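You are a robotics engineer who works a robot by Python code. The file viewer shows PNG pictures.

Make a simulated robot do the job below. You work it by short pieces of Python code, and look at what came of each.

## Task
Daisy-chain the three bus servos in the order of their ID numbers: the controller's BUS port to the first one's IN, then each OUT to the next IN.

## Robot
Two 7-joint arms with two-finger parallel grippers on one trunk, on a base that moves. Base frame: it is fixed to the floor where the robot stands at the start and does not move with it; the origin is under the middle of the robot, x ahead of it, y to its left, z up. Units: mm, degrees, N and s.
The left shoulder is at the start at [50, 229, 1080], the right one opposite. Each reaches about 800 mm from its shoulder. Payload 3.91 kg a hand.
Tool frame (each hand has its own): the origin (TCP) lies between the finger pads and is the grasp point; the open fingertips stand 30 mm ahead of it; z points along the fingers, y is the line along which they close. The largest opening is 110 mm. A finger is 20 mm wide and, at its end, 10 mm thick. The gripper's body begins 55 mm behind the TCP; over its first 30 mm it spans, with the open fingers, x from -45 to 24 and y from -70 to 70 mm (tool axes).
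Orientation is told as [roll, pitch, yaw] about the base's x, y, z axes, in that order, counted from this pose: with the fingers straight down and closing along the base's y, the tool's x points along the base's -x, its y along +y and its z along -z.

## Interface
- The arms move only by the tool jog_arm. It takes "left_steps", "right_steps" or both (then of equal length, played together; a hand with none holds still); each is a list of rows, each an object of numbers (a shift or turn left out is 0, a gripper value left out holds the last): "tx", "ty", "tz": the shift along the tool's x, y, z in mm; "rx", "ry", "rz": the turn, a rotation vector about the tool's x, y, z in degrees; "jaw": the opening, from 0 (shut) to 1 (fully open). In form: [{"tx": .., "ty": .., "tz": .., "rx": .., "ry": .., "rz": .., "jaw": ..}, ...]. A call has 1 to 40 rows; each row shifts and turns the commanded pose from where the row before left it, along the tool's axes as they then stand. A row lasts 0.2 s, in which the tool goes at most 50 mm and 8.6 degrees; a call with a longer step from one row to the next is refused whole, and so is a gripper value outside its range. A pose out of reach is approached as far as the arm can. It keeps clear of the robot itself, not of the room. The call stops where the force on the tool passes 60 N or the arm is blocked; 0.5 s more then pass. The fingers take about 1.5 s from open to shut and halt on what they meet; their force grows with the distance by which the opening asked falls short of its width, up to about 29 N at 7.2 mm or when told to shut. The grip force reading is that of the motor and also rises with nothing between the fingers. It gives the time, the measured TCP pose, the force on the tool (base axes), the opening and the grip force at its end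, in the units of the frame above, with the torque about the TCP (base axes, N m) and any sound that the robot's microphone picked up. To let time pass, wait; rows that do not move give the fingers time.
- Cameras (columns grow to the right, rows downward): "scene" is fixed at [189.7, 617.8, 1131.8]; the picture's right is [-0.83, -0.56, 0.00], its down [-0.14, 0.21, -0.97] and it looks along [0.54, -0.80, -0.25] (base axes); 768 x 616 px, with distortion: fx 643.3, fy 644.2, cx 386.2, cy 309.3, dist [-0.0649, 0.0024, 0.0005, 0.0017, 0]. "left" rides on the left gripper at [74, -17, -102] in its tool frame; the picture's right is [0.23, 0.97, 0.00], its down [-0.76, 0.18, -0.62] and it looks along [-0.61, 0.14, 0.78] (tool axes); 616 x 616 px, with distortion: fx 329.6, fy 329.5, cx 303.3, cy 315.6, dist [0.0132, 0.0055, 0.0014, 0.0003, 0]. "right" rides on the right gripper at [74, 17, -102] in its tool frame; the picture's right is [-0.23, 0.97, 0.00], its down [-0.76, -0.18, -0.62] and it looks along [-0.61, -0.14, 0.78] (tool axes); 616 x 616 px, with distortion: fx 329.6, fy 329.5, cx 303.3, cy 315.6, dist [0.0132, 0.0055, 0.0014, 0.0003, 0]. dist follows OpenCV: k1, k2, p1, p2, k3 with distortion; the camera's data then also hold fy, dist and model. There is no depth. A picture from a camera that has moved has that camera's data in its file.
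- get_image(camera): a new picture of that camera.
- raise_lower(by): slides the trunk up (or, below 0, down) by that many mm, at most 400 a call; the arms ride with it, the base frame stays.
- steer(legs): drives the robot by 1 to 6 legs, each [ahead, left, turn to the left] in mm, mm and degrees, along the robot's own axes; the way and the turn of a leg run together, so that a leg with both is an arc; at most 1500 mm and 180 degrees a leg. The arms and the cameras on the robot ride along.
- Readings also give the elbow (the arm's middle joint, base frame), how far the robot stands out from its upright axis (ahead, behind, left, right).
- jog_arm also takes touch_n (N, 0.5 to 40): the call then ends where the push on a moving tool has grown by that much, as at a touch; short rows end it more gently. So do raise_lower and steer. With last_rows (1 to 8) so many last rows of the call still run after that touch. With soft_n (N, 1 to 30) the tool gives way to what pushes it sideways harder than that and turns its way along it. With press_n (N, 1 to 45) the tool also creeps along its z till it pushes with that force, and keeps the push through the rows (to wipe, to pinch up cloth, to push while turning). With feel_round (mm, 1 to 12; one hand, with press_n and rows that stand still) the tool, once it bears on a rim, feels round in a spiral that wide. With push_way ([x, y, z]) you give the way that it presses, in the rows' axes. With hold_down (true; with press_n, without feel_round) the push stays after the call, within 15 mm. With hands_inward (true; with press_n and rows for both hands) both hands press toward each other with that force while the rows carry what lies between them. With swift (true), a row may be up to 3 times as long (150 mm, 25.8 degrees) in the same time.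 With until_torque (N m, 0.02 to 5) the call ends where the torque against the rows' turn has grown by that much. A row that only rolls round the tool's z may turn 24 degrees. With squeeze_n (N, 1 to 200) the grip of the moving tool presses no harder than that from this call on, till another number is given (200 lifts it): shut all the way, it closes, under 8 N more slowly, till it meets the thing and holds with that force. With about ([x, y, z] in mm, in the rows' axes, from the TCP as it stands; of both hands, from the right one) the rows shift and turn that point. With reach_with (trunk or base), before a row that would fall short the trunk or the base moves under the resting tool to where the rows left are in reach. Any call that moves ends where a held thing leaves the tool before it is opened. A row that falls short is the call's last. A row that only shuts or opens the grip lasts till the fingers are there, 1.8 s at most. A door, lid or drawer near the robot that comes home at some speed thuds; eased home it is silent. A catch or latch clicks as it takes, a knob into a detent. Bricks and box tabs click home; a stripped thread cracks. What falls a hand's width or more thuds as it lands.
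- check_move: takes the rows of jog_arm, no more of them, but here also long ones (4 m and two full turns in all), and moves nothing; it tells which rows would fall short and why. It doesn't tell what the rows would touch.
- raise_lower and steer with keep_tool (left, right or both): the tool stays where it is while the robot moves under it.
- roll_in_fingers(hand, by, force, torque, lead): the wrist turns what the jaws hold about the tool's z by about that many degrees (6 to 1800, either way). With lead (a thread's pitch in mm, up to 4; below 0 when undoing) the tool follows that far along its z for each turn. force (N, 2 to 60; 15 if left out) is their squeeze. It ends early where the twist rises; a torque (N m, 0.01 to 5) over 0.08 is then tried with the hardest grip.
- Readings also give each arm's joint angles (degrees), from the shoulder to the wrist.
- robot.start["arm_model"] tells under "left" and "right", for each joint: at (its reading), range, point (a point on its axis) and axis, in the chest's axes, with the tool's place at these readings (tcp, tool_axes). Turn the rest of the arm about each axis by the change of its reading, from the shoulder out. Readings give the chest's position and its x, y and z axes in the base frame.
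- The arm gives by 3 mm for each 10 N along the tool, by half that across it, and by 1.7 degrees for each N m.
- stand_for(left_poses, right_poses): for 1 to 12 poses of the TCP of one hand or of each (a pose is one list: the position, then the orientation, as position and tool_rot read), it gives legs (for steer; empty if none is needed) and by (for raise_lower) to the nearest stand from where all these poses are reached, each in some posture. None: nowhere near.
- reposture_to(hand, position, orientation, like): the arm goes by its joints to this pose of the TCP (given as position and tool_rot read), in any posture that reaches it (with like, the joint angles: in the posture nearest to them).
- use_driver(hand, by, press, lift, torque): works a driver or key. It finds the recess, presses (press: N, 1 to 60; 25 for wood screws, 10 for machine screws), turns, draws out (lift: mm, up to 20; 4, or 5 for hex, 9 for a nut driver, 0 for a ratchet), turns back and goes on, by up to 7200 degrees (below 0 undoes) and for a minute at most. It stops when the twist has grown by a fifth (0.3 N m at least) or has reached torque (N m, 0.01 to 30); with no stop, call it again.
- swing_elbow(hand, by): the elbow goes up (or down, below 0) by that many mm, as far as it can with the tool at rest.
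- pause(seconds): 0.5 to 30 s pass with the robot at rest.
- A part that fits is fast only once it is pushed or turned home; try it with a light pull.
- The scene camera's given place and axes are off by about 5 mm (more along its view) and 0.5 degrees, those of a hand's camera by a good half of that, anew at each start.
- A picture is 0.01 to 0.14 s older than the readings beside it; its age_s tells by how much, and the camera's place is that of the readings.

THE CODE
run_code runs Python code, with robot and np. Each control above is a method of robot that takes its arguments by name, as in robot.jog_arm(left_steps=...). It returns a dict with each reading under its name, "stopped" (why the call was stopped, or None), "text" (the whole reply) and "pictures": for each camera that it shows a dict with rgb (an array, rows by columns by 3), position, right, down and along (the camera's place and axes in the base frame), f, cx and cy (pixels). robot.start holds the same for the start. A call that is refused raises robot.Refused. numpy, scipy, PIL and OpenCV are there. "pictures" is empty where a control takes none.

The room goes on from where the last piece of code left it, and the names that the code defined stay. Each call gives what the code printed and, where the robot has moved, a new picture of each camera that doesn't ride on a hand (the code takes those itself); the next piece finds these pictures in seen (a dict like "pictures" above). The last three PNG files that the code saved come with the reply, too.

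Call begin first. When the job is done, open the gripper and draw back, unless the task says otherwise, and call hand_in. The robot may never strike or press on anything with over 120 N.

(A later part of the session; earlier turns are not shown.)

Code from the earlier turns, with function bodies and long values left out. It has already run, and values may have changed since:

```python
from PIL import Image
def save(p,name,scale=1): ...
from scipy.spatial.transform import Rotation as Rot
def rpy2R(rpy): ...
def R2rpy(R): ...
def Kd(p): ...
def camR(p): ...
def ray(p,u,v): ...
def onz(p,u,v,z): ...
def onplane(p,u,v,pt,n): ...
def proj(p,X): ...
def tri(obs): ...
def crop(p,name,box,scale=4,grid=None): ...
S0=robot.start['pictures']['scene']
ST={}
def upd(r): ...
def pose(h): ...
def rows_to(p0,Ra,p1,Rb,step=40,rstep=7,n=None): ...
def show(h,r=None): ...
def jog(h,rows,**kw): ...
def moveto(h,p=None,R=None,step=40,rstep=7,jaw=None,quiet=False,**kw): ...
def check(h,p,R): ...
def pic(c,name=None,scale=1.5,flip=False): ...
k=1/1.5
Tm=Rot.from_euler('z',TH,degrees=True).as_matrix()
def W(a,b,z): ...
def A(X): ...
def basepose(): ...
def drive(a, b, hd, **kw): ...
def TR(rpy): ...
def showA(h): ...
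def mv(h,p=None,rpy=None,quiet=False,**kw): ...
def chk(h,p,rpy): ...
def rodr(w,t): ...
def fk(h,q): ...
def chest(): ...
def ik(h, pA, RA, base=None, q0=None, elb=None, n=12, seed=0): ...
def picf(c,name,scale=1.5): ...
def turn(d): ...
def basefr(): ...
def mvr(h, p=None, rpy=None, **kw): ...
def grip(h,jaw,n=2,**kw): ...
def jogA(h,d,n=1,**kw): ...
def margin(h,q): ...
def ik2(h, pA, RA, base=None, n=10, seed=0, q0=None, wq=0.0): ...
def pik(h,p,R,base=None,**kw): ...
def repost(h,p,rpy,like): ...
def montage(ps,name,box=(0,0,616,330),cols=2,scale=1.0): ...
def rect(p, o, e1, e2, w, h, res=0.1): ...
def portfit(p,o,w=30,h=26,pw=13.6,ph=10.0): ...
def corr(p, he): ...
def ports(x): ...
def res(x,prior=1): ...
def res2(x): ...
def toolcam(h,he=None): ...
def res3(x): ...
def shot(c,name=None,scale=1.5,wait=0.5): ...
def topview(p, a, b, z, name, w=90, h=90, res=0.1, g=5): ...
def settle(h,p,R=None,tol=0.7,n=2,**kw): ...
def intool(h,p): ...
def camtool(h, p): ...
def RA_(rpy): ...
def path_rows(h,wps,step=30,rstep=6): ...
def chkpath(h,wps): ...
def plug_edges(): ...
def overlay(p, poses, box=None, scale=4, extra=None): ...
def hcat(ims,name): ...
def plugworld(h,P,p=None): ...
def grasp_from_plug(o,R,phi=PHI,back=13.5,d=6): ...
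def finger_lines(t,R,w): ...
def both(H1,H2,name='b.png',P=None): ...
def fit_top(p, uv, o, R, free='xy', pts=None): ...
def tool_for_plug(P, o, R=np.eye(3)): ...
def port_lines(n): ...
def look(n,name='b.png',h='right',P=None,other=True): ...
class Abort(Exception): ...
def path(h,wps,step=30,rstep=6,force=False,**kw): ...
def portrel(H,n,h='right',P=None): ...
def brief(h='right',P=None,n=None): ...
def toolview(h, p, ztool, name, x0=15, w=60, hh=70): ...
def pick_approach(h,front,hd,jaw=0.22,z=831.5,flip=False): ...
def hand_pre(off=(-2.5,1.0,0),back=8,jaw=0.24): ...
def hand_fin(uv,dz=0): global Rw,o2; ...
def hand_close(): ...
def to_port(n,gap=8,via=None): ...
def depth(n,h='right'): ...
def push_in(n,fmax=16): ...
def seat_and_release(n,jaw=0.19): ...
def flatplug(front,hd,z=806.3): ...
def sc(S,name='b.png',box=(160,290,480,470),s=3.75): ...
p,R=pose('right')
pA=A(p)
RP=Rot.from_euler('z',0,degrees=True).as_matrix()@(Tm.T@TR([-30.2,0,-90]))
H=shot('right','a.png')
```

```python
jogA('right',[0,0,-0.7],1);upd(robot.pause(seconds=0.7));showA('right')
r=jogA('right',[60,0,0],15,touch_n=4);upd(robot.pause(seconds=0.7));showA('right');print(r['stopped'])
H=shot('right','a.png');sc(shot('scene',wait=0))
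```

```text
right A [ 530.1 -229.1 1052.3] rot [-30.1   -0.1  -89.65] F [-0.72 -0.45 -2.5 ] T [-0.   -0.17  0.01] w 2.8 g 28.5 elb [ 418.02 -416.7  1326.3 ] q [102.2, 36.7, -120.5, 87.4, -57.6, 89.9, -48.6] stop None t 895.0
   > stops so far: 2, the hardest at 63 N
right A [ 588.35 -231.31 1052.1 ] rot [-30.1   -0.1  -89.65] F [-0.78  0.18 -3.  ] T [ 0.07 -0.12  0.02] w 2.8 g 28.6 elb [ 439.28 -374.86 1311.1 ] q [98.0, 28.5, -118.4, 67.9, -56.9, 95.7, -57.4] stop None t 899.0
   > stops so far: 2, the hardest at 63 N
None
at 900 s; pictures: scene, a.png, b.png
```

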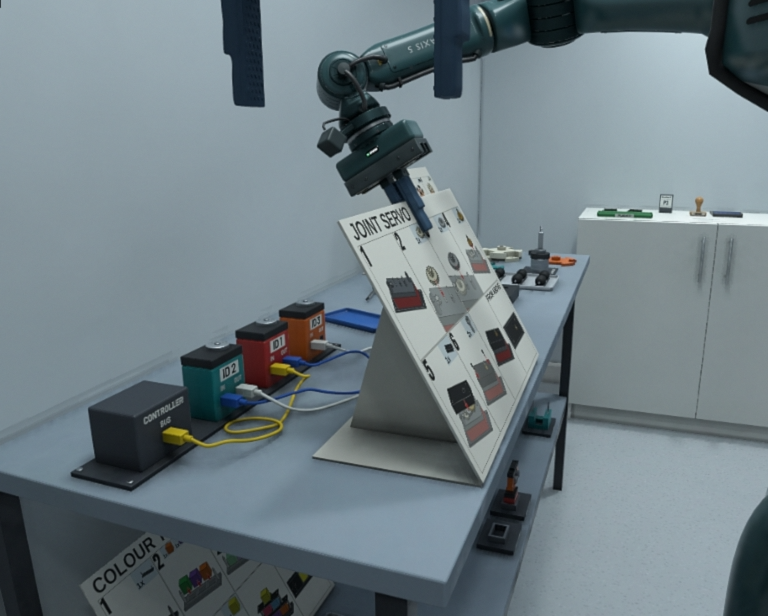

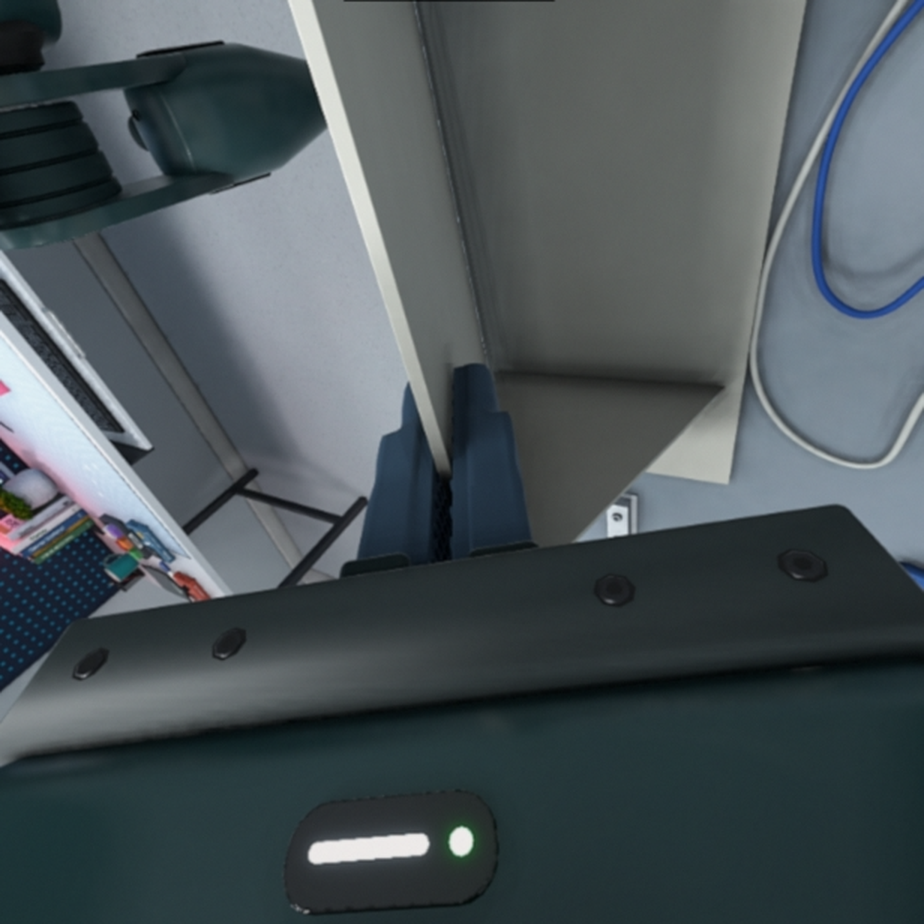

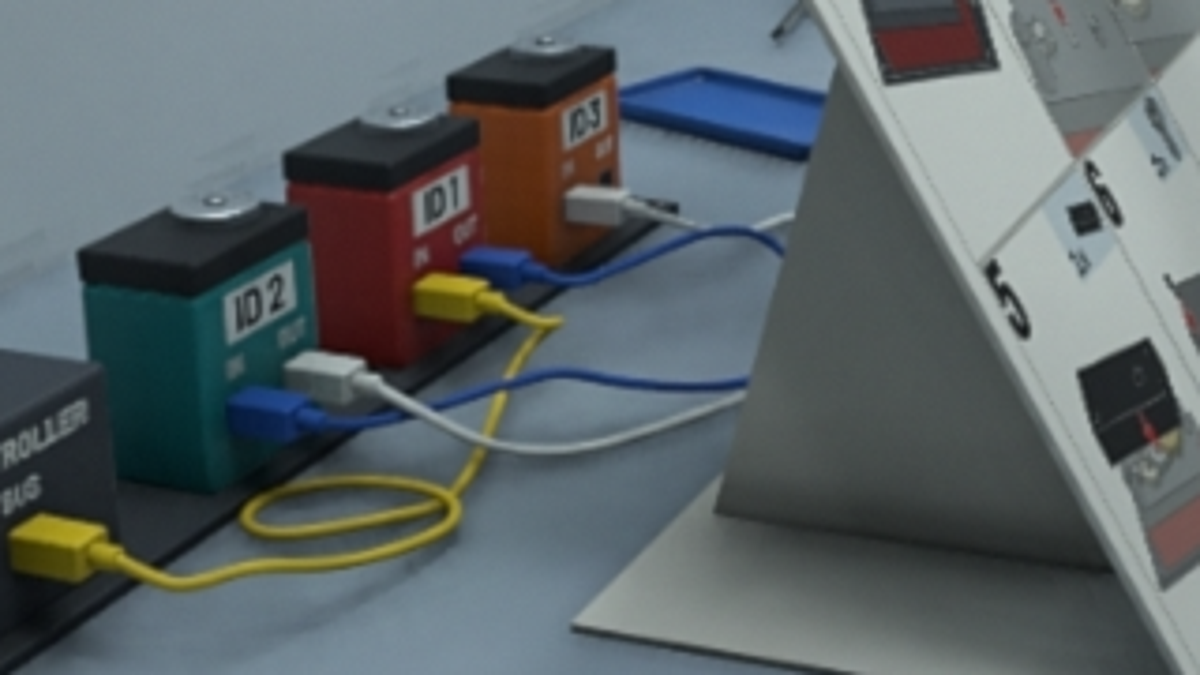

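```python
jogA('right',[0,0,-0.6],1);upd(robot.pause(seconds=0.7));showA('right')
r=upd(robot.steer(legs=[[40,0,0]],touch_n=4));print(r['stopped'],A(basepose()[0]));upd(robot.pause(seconds=0.7));showA('right')
H=shot('right','a.png');sc(shot('scene',wait=0))
```

```text
right A [ 589.06 -230.45 1050.3 ] rot [-30.1    0.   -89.65] F [-0.03  0.31 -2.  ] T [ 0.17 -0.16 -0.01] w 2.8 g 29.1 elb [ 439.28 -374.86 1311.1 ] q [97.9, 28.4, -118.4, 67.7, -56.9, 95.6, -57.6] stop None t 900.8
   > stops so far: 2, the hardest at 63 N
None [151.18 -13.72   0.  ]
right A [ 630.32 -230.61 1051.7 ] rot [-30.1    0.   -89.75] F [ 0.39 -0.09 -2.2 ] T [ 0.18 -0.14  0.03] w 2.8 g 28.4 elb [ 478.71 -376.24 1311.2 ] q [97.8, 28.4, -118.4, 67.7, -56.9, 95.6, -57.7] stop None t 903.1
   > stops so far: 2, the hardest at 63 N
at 904 s; pictures: scene, a.png, b.png
```

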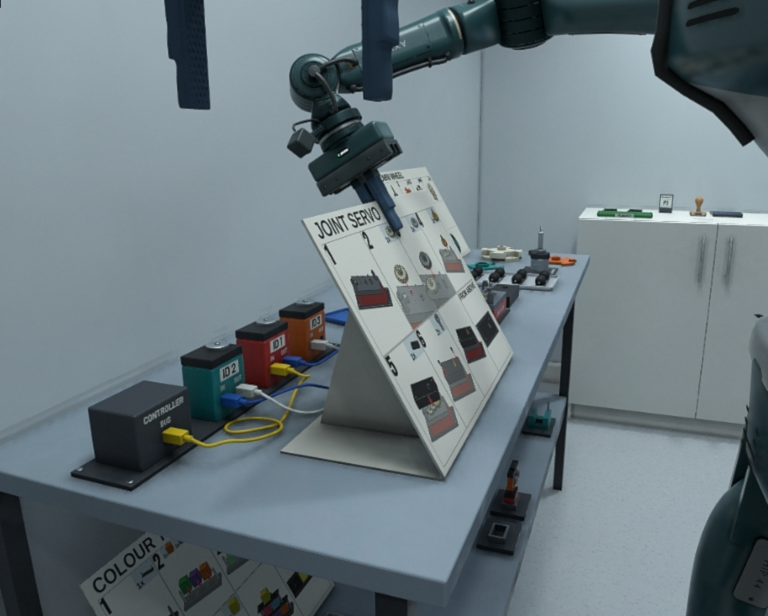

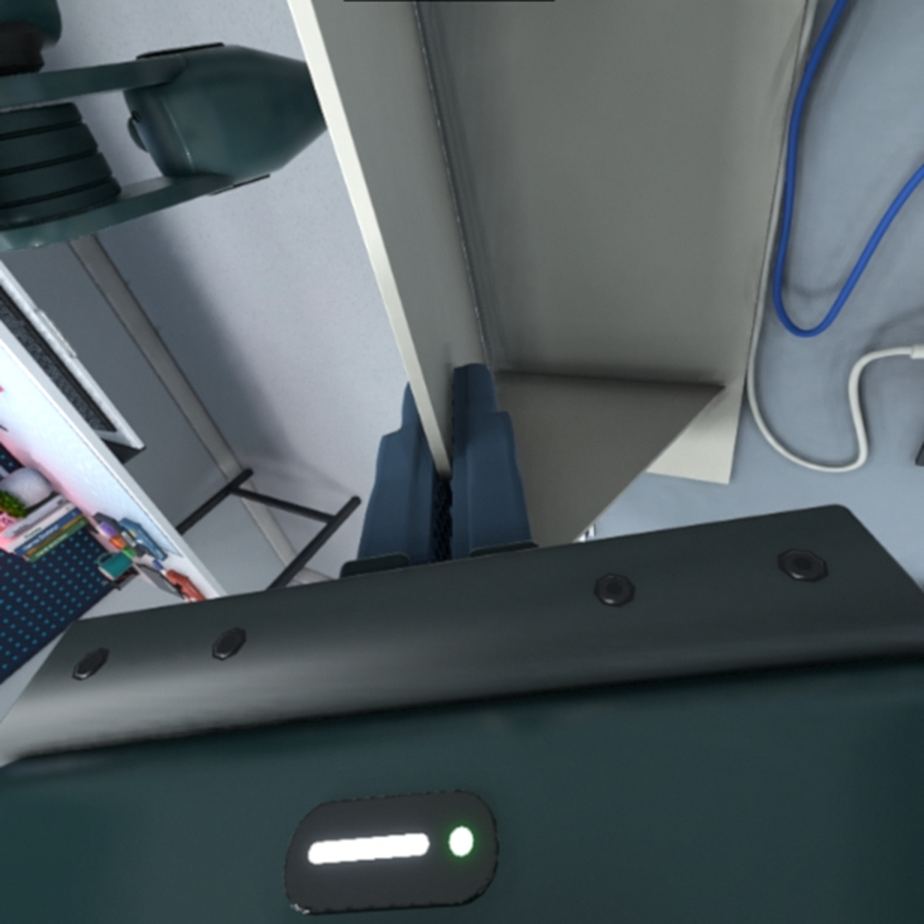

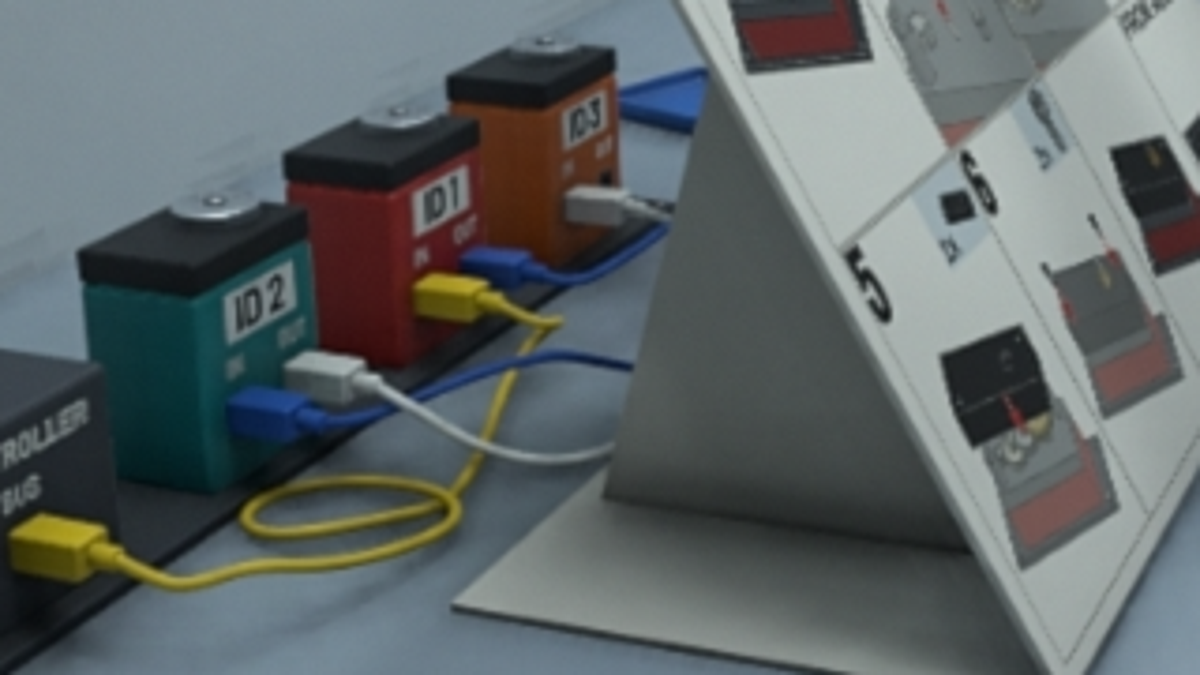

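```python
r=jogA('right',[20,-1,0],8,touch_n=3);print(r['stopped']);upd(robot.pause(seconds=0.7));showA('right')
for i in range(5):
    if ST['right_wrist_force'][2]>-0.8: break
    jogA('right',[0,0,-0.6],1);upd(robot.pause(seconds=0.7));showA('right')
H=shot('right','a.png');S=shot('scene',wait=0);sc(S)
```

```text
None
right A [ 649.92 -230.7  1052.2 ] rot [-30.2    0.1  -89.75] F [-0.63 -0.06 -1.1 ] T [ 0.18 -0.04  0.04] w 2.8 g 28.6 elb [ 487.88 -355.18 1305.8 ] q [96.1, 24.8, -117.8, 59.4, -56.9, 98.1, -61.4] stop None t 906.4
   > stops so far: 2, the hardest at 63 N
right A [ 649.9 -230.8 1052.2] rot [-30.2    0.1  -89.75] F [-0.16 -0.68 -0.8 ] T [ 0.18 -0.04  0.04] w 2.8 g 28.8 elb [ 487.88 -355.18 1305.8 ] q [96.1, 24.9, -117.8, 59.4, -56.9, 98.1, -61.4] stop None t 907.4
   > stops so far: 2, the hardest at 63 N
right A [ 649.88 -230.9  1051.9 ] rot [-30.2    0.1  -89.75] F [-1.69 -0.63 -0.5 ] T [ 0.2  -0.03  0.03] w 2.8 g 29.0 elb [ 487.88 -355.18 1305.8 ] q [96.1, 24.9, -117.8, 59.5, -56.9, 98.0, -61.4] stop None t 908.4
   > stops so far: 2, the hardest at 63 N
at 909 s; pictures: scene, a.png, b.png
```

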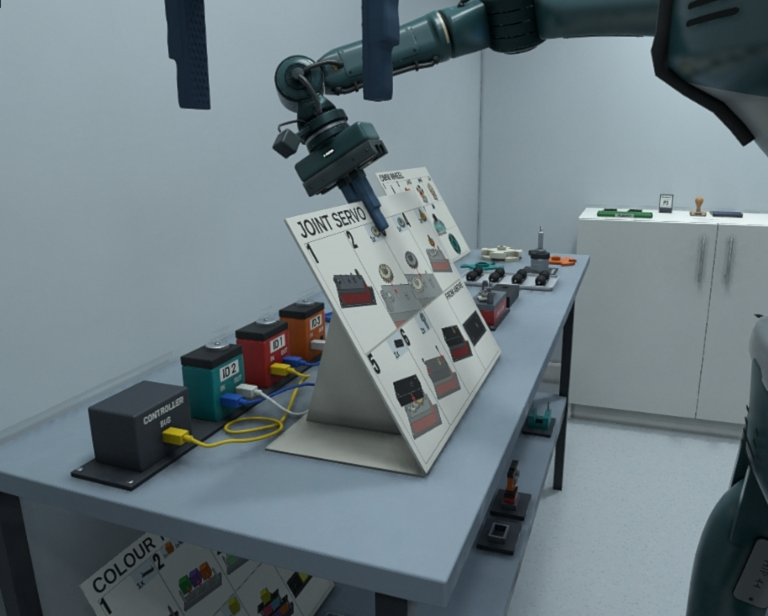

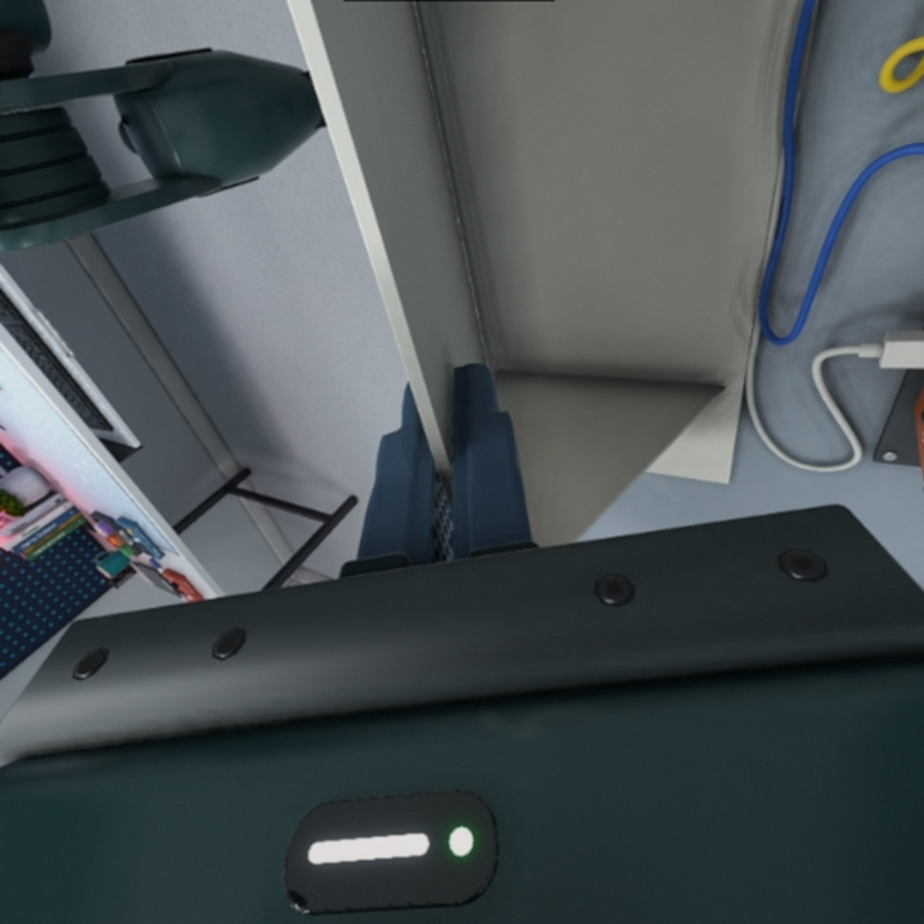

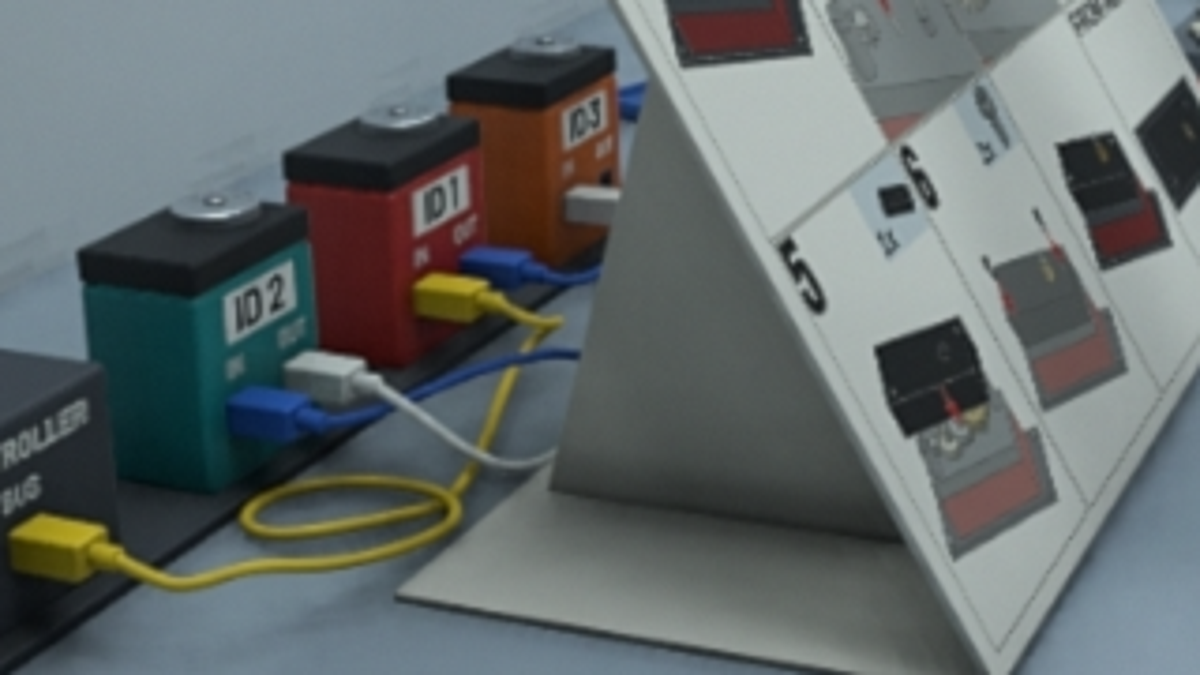

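```python
grip('right',0.12);grip('right',0.6)
p,R=pose('right');pA=A(p);RA=Tm.T@R
w1=pA-58*RA[:,2]
path('right',[(w1,None)],step=12,touch_n=3)
H=shot('right','a.png');S=shot('scene',wait=0)
for nm_,uv0 in (('top-left',(273,219)),('back-left',(253,447)),('front-left',(413,473)),('front-right',(492,354))): print(nm_,uv0,A(onz(S,*uv0,1062 if nm_=='top-left' else 801)))
a_=np.array(S0['rgb'],float);b_=np.array(S['rgb'],float)
Image.fromarray((0.5*a_+0.5*b_).astype(np.uint8)).crop((150,150,620,520)).resize((1175,925),Image.BICUBIC).save('b.png')
```

```text
right A [ 648.85 -231.79 1050.  ] rot [-30.2    0.1  -89.75] F [-0.55 -0.59 -0.9 ] T [ 0.01  0.03 -0.02] w 12.9 g 0.0 elb [ 488.44 -358.49 1305.9 ] q [96.0, 24.9, -117.8, 59.4, -56.9, 97.9, -61.5] stop None t 909.9
   > right joints allow a turn about the tool's z of: [240.0, -110.0]
   > stops so far: 2, the hardest at 63 N
right A [ 648.85 -231.79 1050.  ] rot [-30.2    0.1  -89.75] F [-0.05  0.22  0.  ] T [ 0.01 -0.02  0.01] w 66.0 g 0.1 elb [ 488.44 -358.49 1305.9 ] q [96.0, 24.9, -117.8, 59.4, -56.9, 97.9, -61.5] stop None t 911.3
   > right joints allow a turn about the tool's z of: [240.0, -110.0]
   > stops so far: 2, the hardest at 63 N
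2 rows: every row is in reach
right A [ 679.48 -229.55 1101.5 ] rot [-30.2    0.1  -89.75] F [ 0.14  0.58 -0.1 ] T [ 0.01 -0.02  0.01] w 66.0 g 0.1 elb [ 496.16 -329.6  1313.8 ] q [98.2, 19.7, -115.9, 47.2, -56.1, 106.4, -66.1] stop None t 914.1
   > right joints allow a turn about the tool's z of: [240.0, -110.0]
   > stops so far: 2, the hardest at 63 N
top-left (273, 219) [ 640.63   28.45 1062.  ]
back-left (253, 447) [698.99  -3.86 801.  ]
front-left (413, 473) [512.37 -12.68 801.  ]
front-right (492, 354) [ 515.07 -424.43  801.  ]
at 915 s; pictures: scene, a.png, b.png
```

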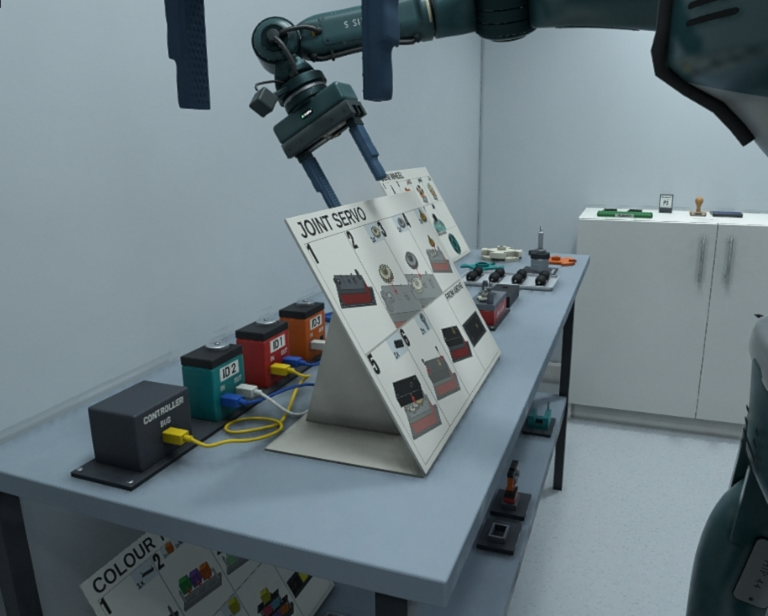

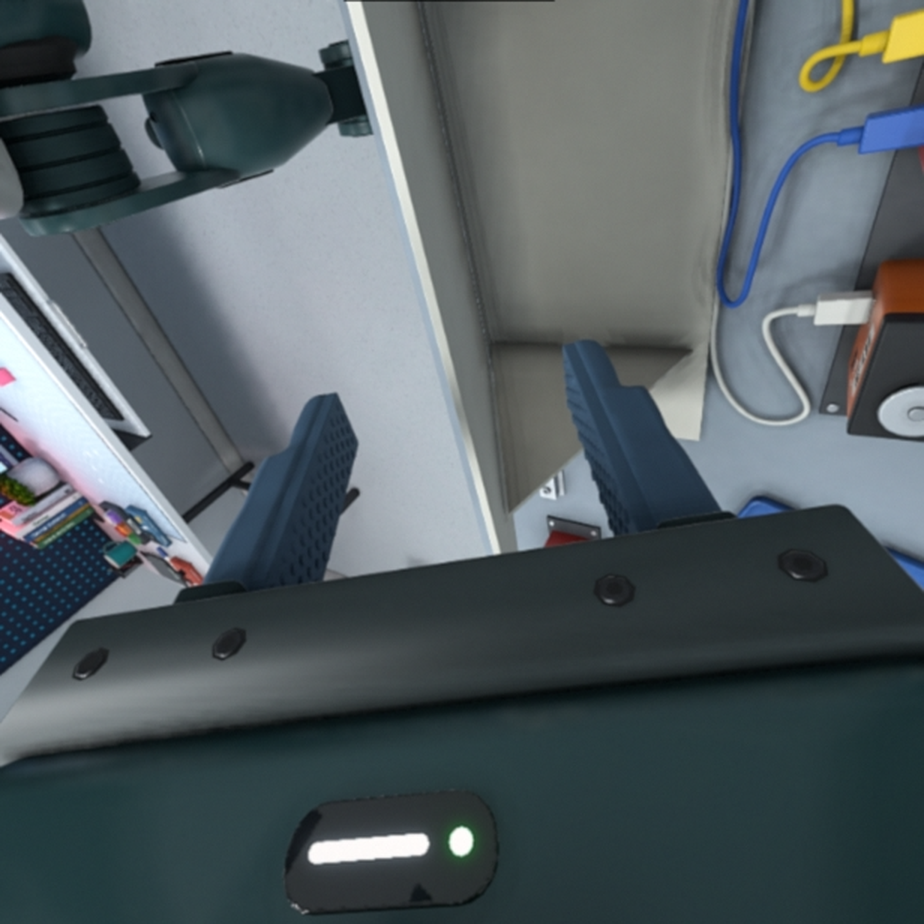

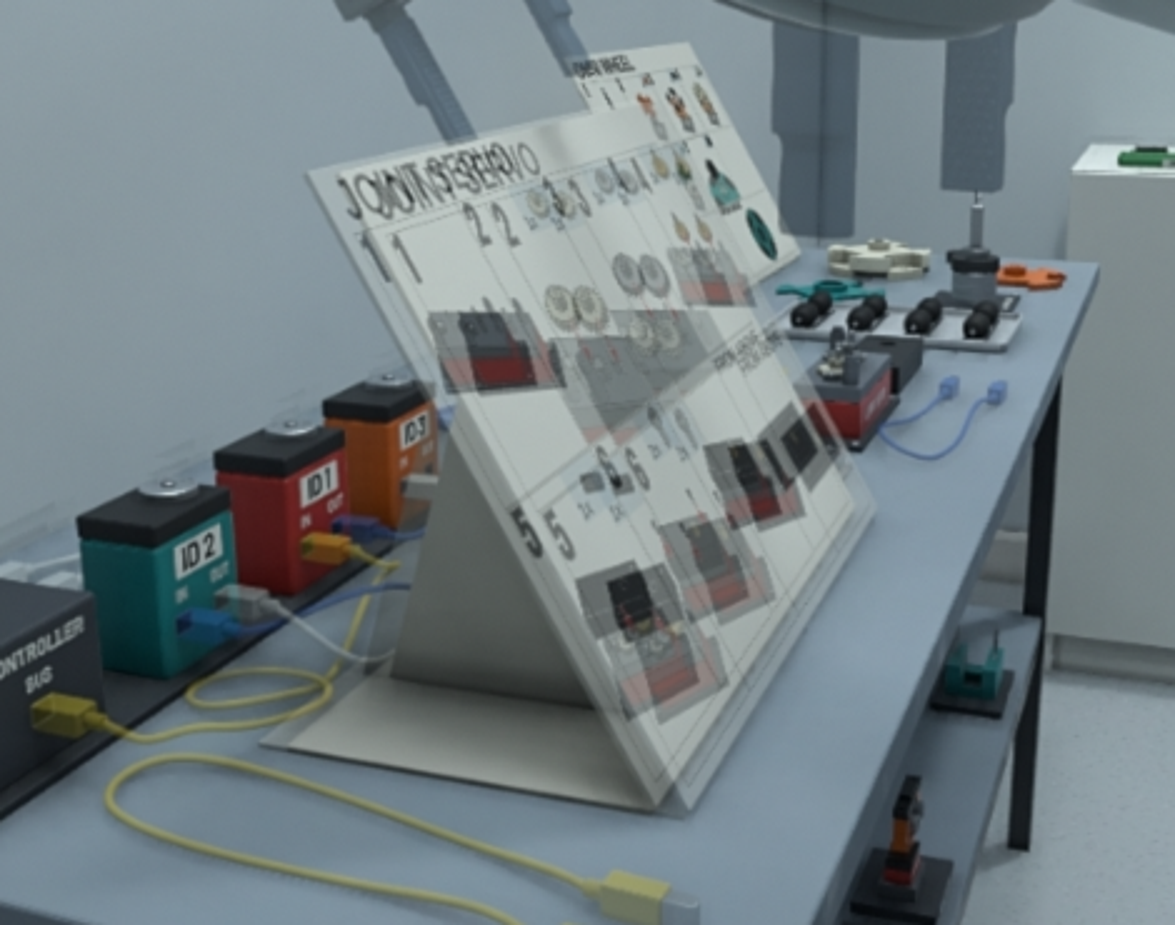

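```python
path('right',[((660,-228,1150),None)],step=15,touch_n=4)
grip('right',1.0)
wps=[((665,-120,1160),(-5,0,-90)),((700,-60,1150),(0,0,-90))]
if chkpath('right',wps):
    path('right',wps,step=20,touch_n=5)
H=shot('right','a.png')
topview(H,760,-150,831,'b.png',w=480,h=160,res=0.4,g=1000)
```

```text
2 rows: every row is in reach
right A [ 659.68 -229.41 1148.5 ] rot [-30.1    0.1  -89.75] F [-0.25  0.26 -0.5 ] T [ 0.01 -0.02 -0.01] w 66.0 g 0.0 elb [ 482.8  -356.24 1346.8 ] q [104.1, 24.2, -114.1, 56.5, -54.5, 109.0, -60.5] stop None t 917.2
   > right joints allow a turn about the tool's z of: [240.0, -110.0]
   > stops so far: 2, the hardest at 63 N
right A [ 659.51 -229.26 1148.4 ] rot [-30.2    0.1  -89.75] F [-0.36 -0.22 -1.2 ] T [-0.02 -0.03  0.  ] w 110.2 g 0.0 elb [ 482.8  -356.24 1346.8 ] q [104.1, 24.2, -114.1, 56.6, -54.5, 109.0, -60.5] stop None t 918.5
   > right joints allow a turn about the tool's z of: [240.0, -110.0]
   > stops so far: 2, the hardest at 63 N
6 rows: every row is in reach
6 rows: every row is in reach
right A [ 699.63  -59.75 1149.7 ] rot [ -0.1   -0.2  -90.15] F [-0.61  0.45  0.  ] T [ 0.01 -0.01 -0.04] w 110.2 g 0.1 elb [ 494.98 -276.61 1375.3 ] q [109.0, 9.2, -112.7, 64.6, -64.5, 81.7, -40.0] stop None t 926.2
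   > right joints allow a turn about the tool's z of: [220.0, -130.0]
   > stops so far: 2, the hardest at 63 N
at 927 s; pictures: scene, a.png, b.png
```

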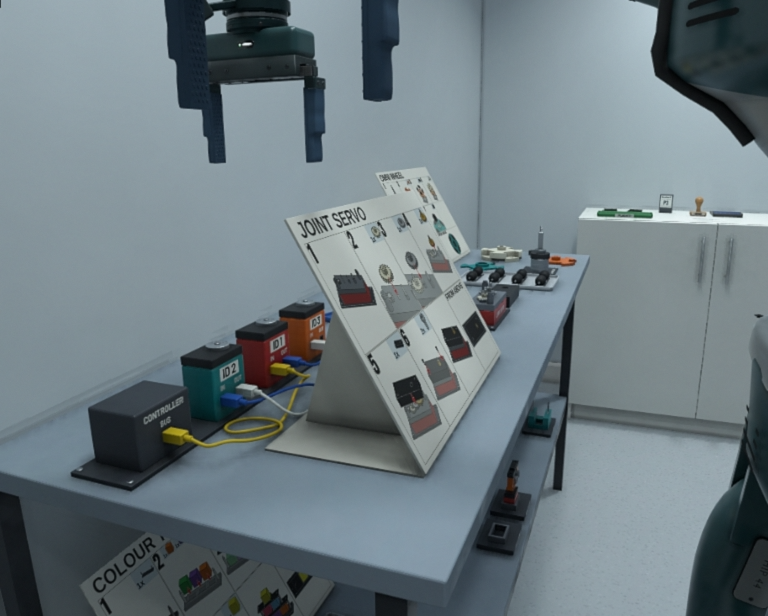

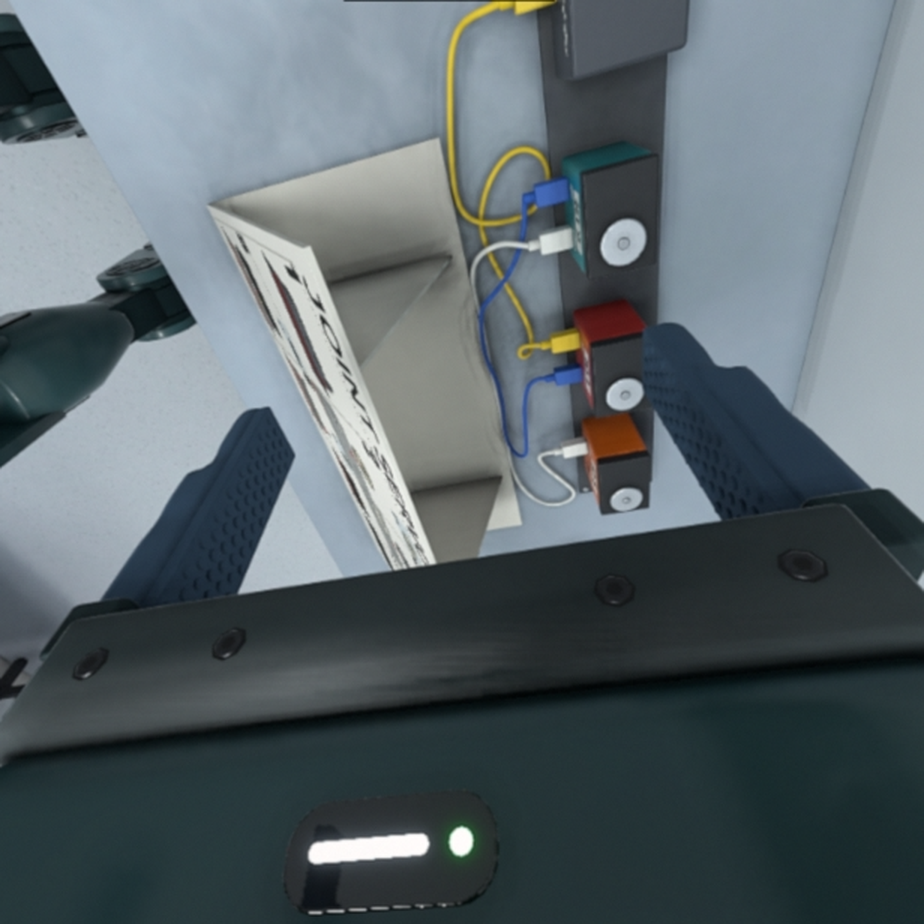

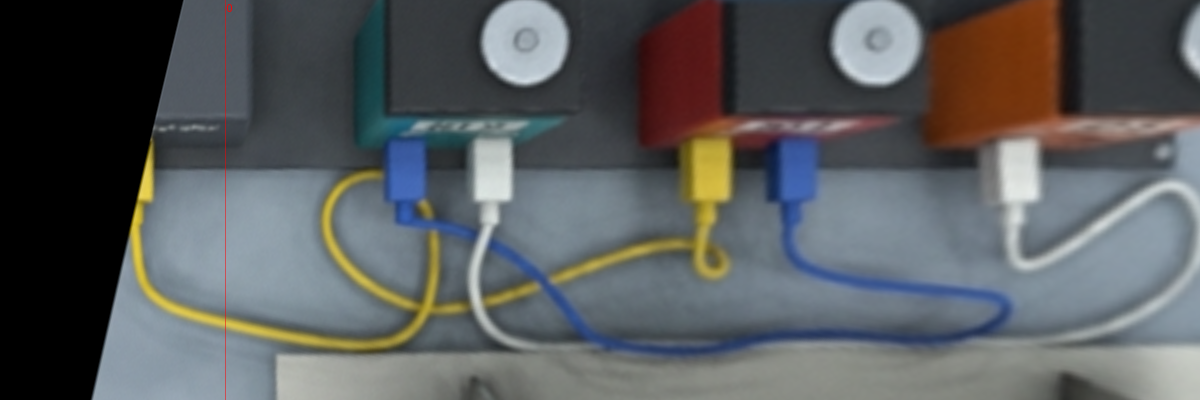

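```python
path('right',[((640,-180,1200),None),((550,-240,1200),None)],step=30)
drive(-50,-15,0)
upd(robot.pause(seconds=3));showA('right');showA('left')
S=shot('scene',wait=0);sc(S,box=(70,280,390,500),s=3.6)
```

```text
6 rows: every row is in reach
right A [ 549.22 -241.72 1201.1 ] rot [  0.2    0.   -90.15] F [-0.23 -0.56 -0.3 ] T [ 0.01  0.03 -0.02] w 110.2 g 0.1 elb [ 364.2  -477.28 1402.  ] q [128.5, 52.3, -116.0, 114.0, -67.3, 86.4, -34.2] stop None t 929.5
   > right joints allow a turn about the tool's z of: [210.0, -140.0]
   > stops so far: 2, the hardest at 63 N
base [-49.91 -16.5    0.  ] -0.15000000000000036 None [469.0, 295.0, 543.0, 533.0] chest [ -49.73  -15.72 1283.4 ]
right A [ 350.52 -243.52 1200.9 ] rot [  0.2    0.   -90.25] F [ 0.33 -0.8   0.2 ] T [-0.03 -0.02 -0.01] w 110.2 g 0.0 elb [ 164.71 -478.49 1403.4 ] q [128.5, 52.3, -116.0, 113.9, -67.2, 86.4, -34.2] stop None t 934.5
   > stops so far: 2, the hardest at 63 N
left A [ 320.8   212.32 1191.3 ] rot [ 0.1   0.   90.25] F [-0.05 -0.19  0.5 ] T [ 0.01 -0.01 -0.02] w 110.0 g 0.1 elb [ 149.59  459.03 1398.  ] q [130.9, 55.6, -118.2, 120.9, -67.5, 85.2, -31.1] stop None t 934.5
   > stops so far: 2, the hardest at 63 N
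at 934 s; pictures: scene, b.png
```

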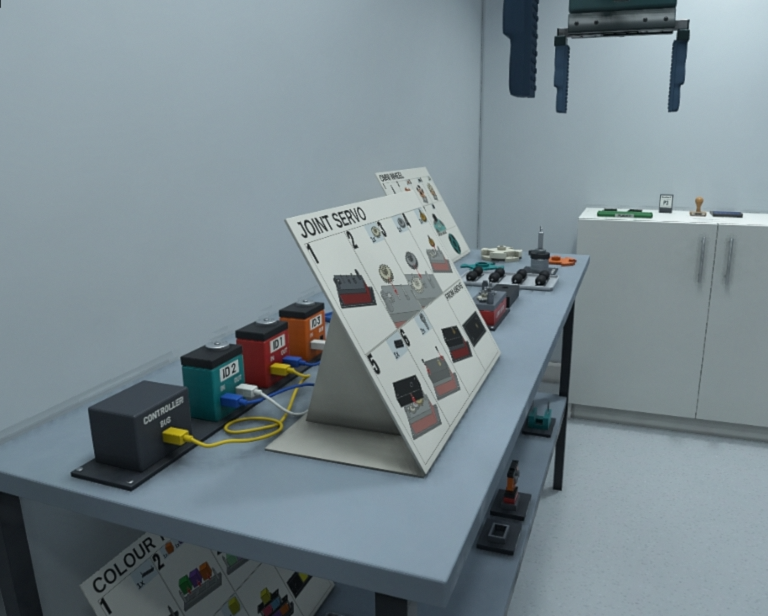

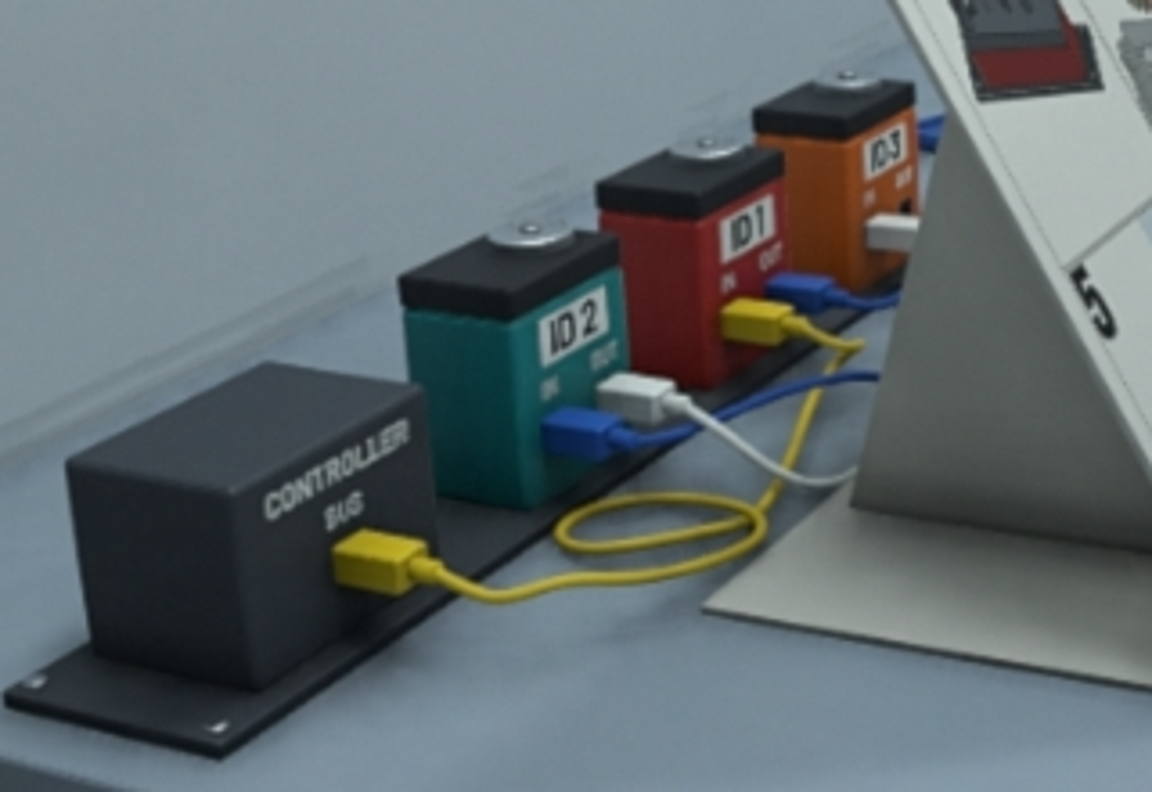

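Request:
hand_in()

```text
Handed in.
```

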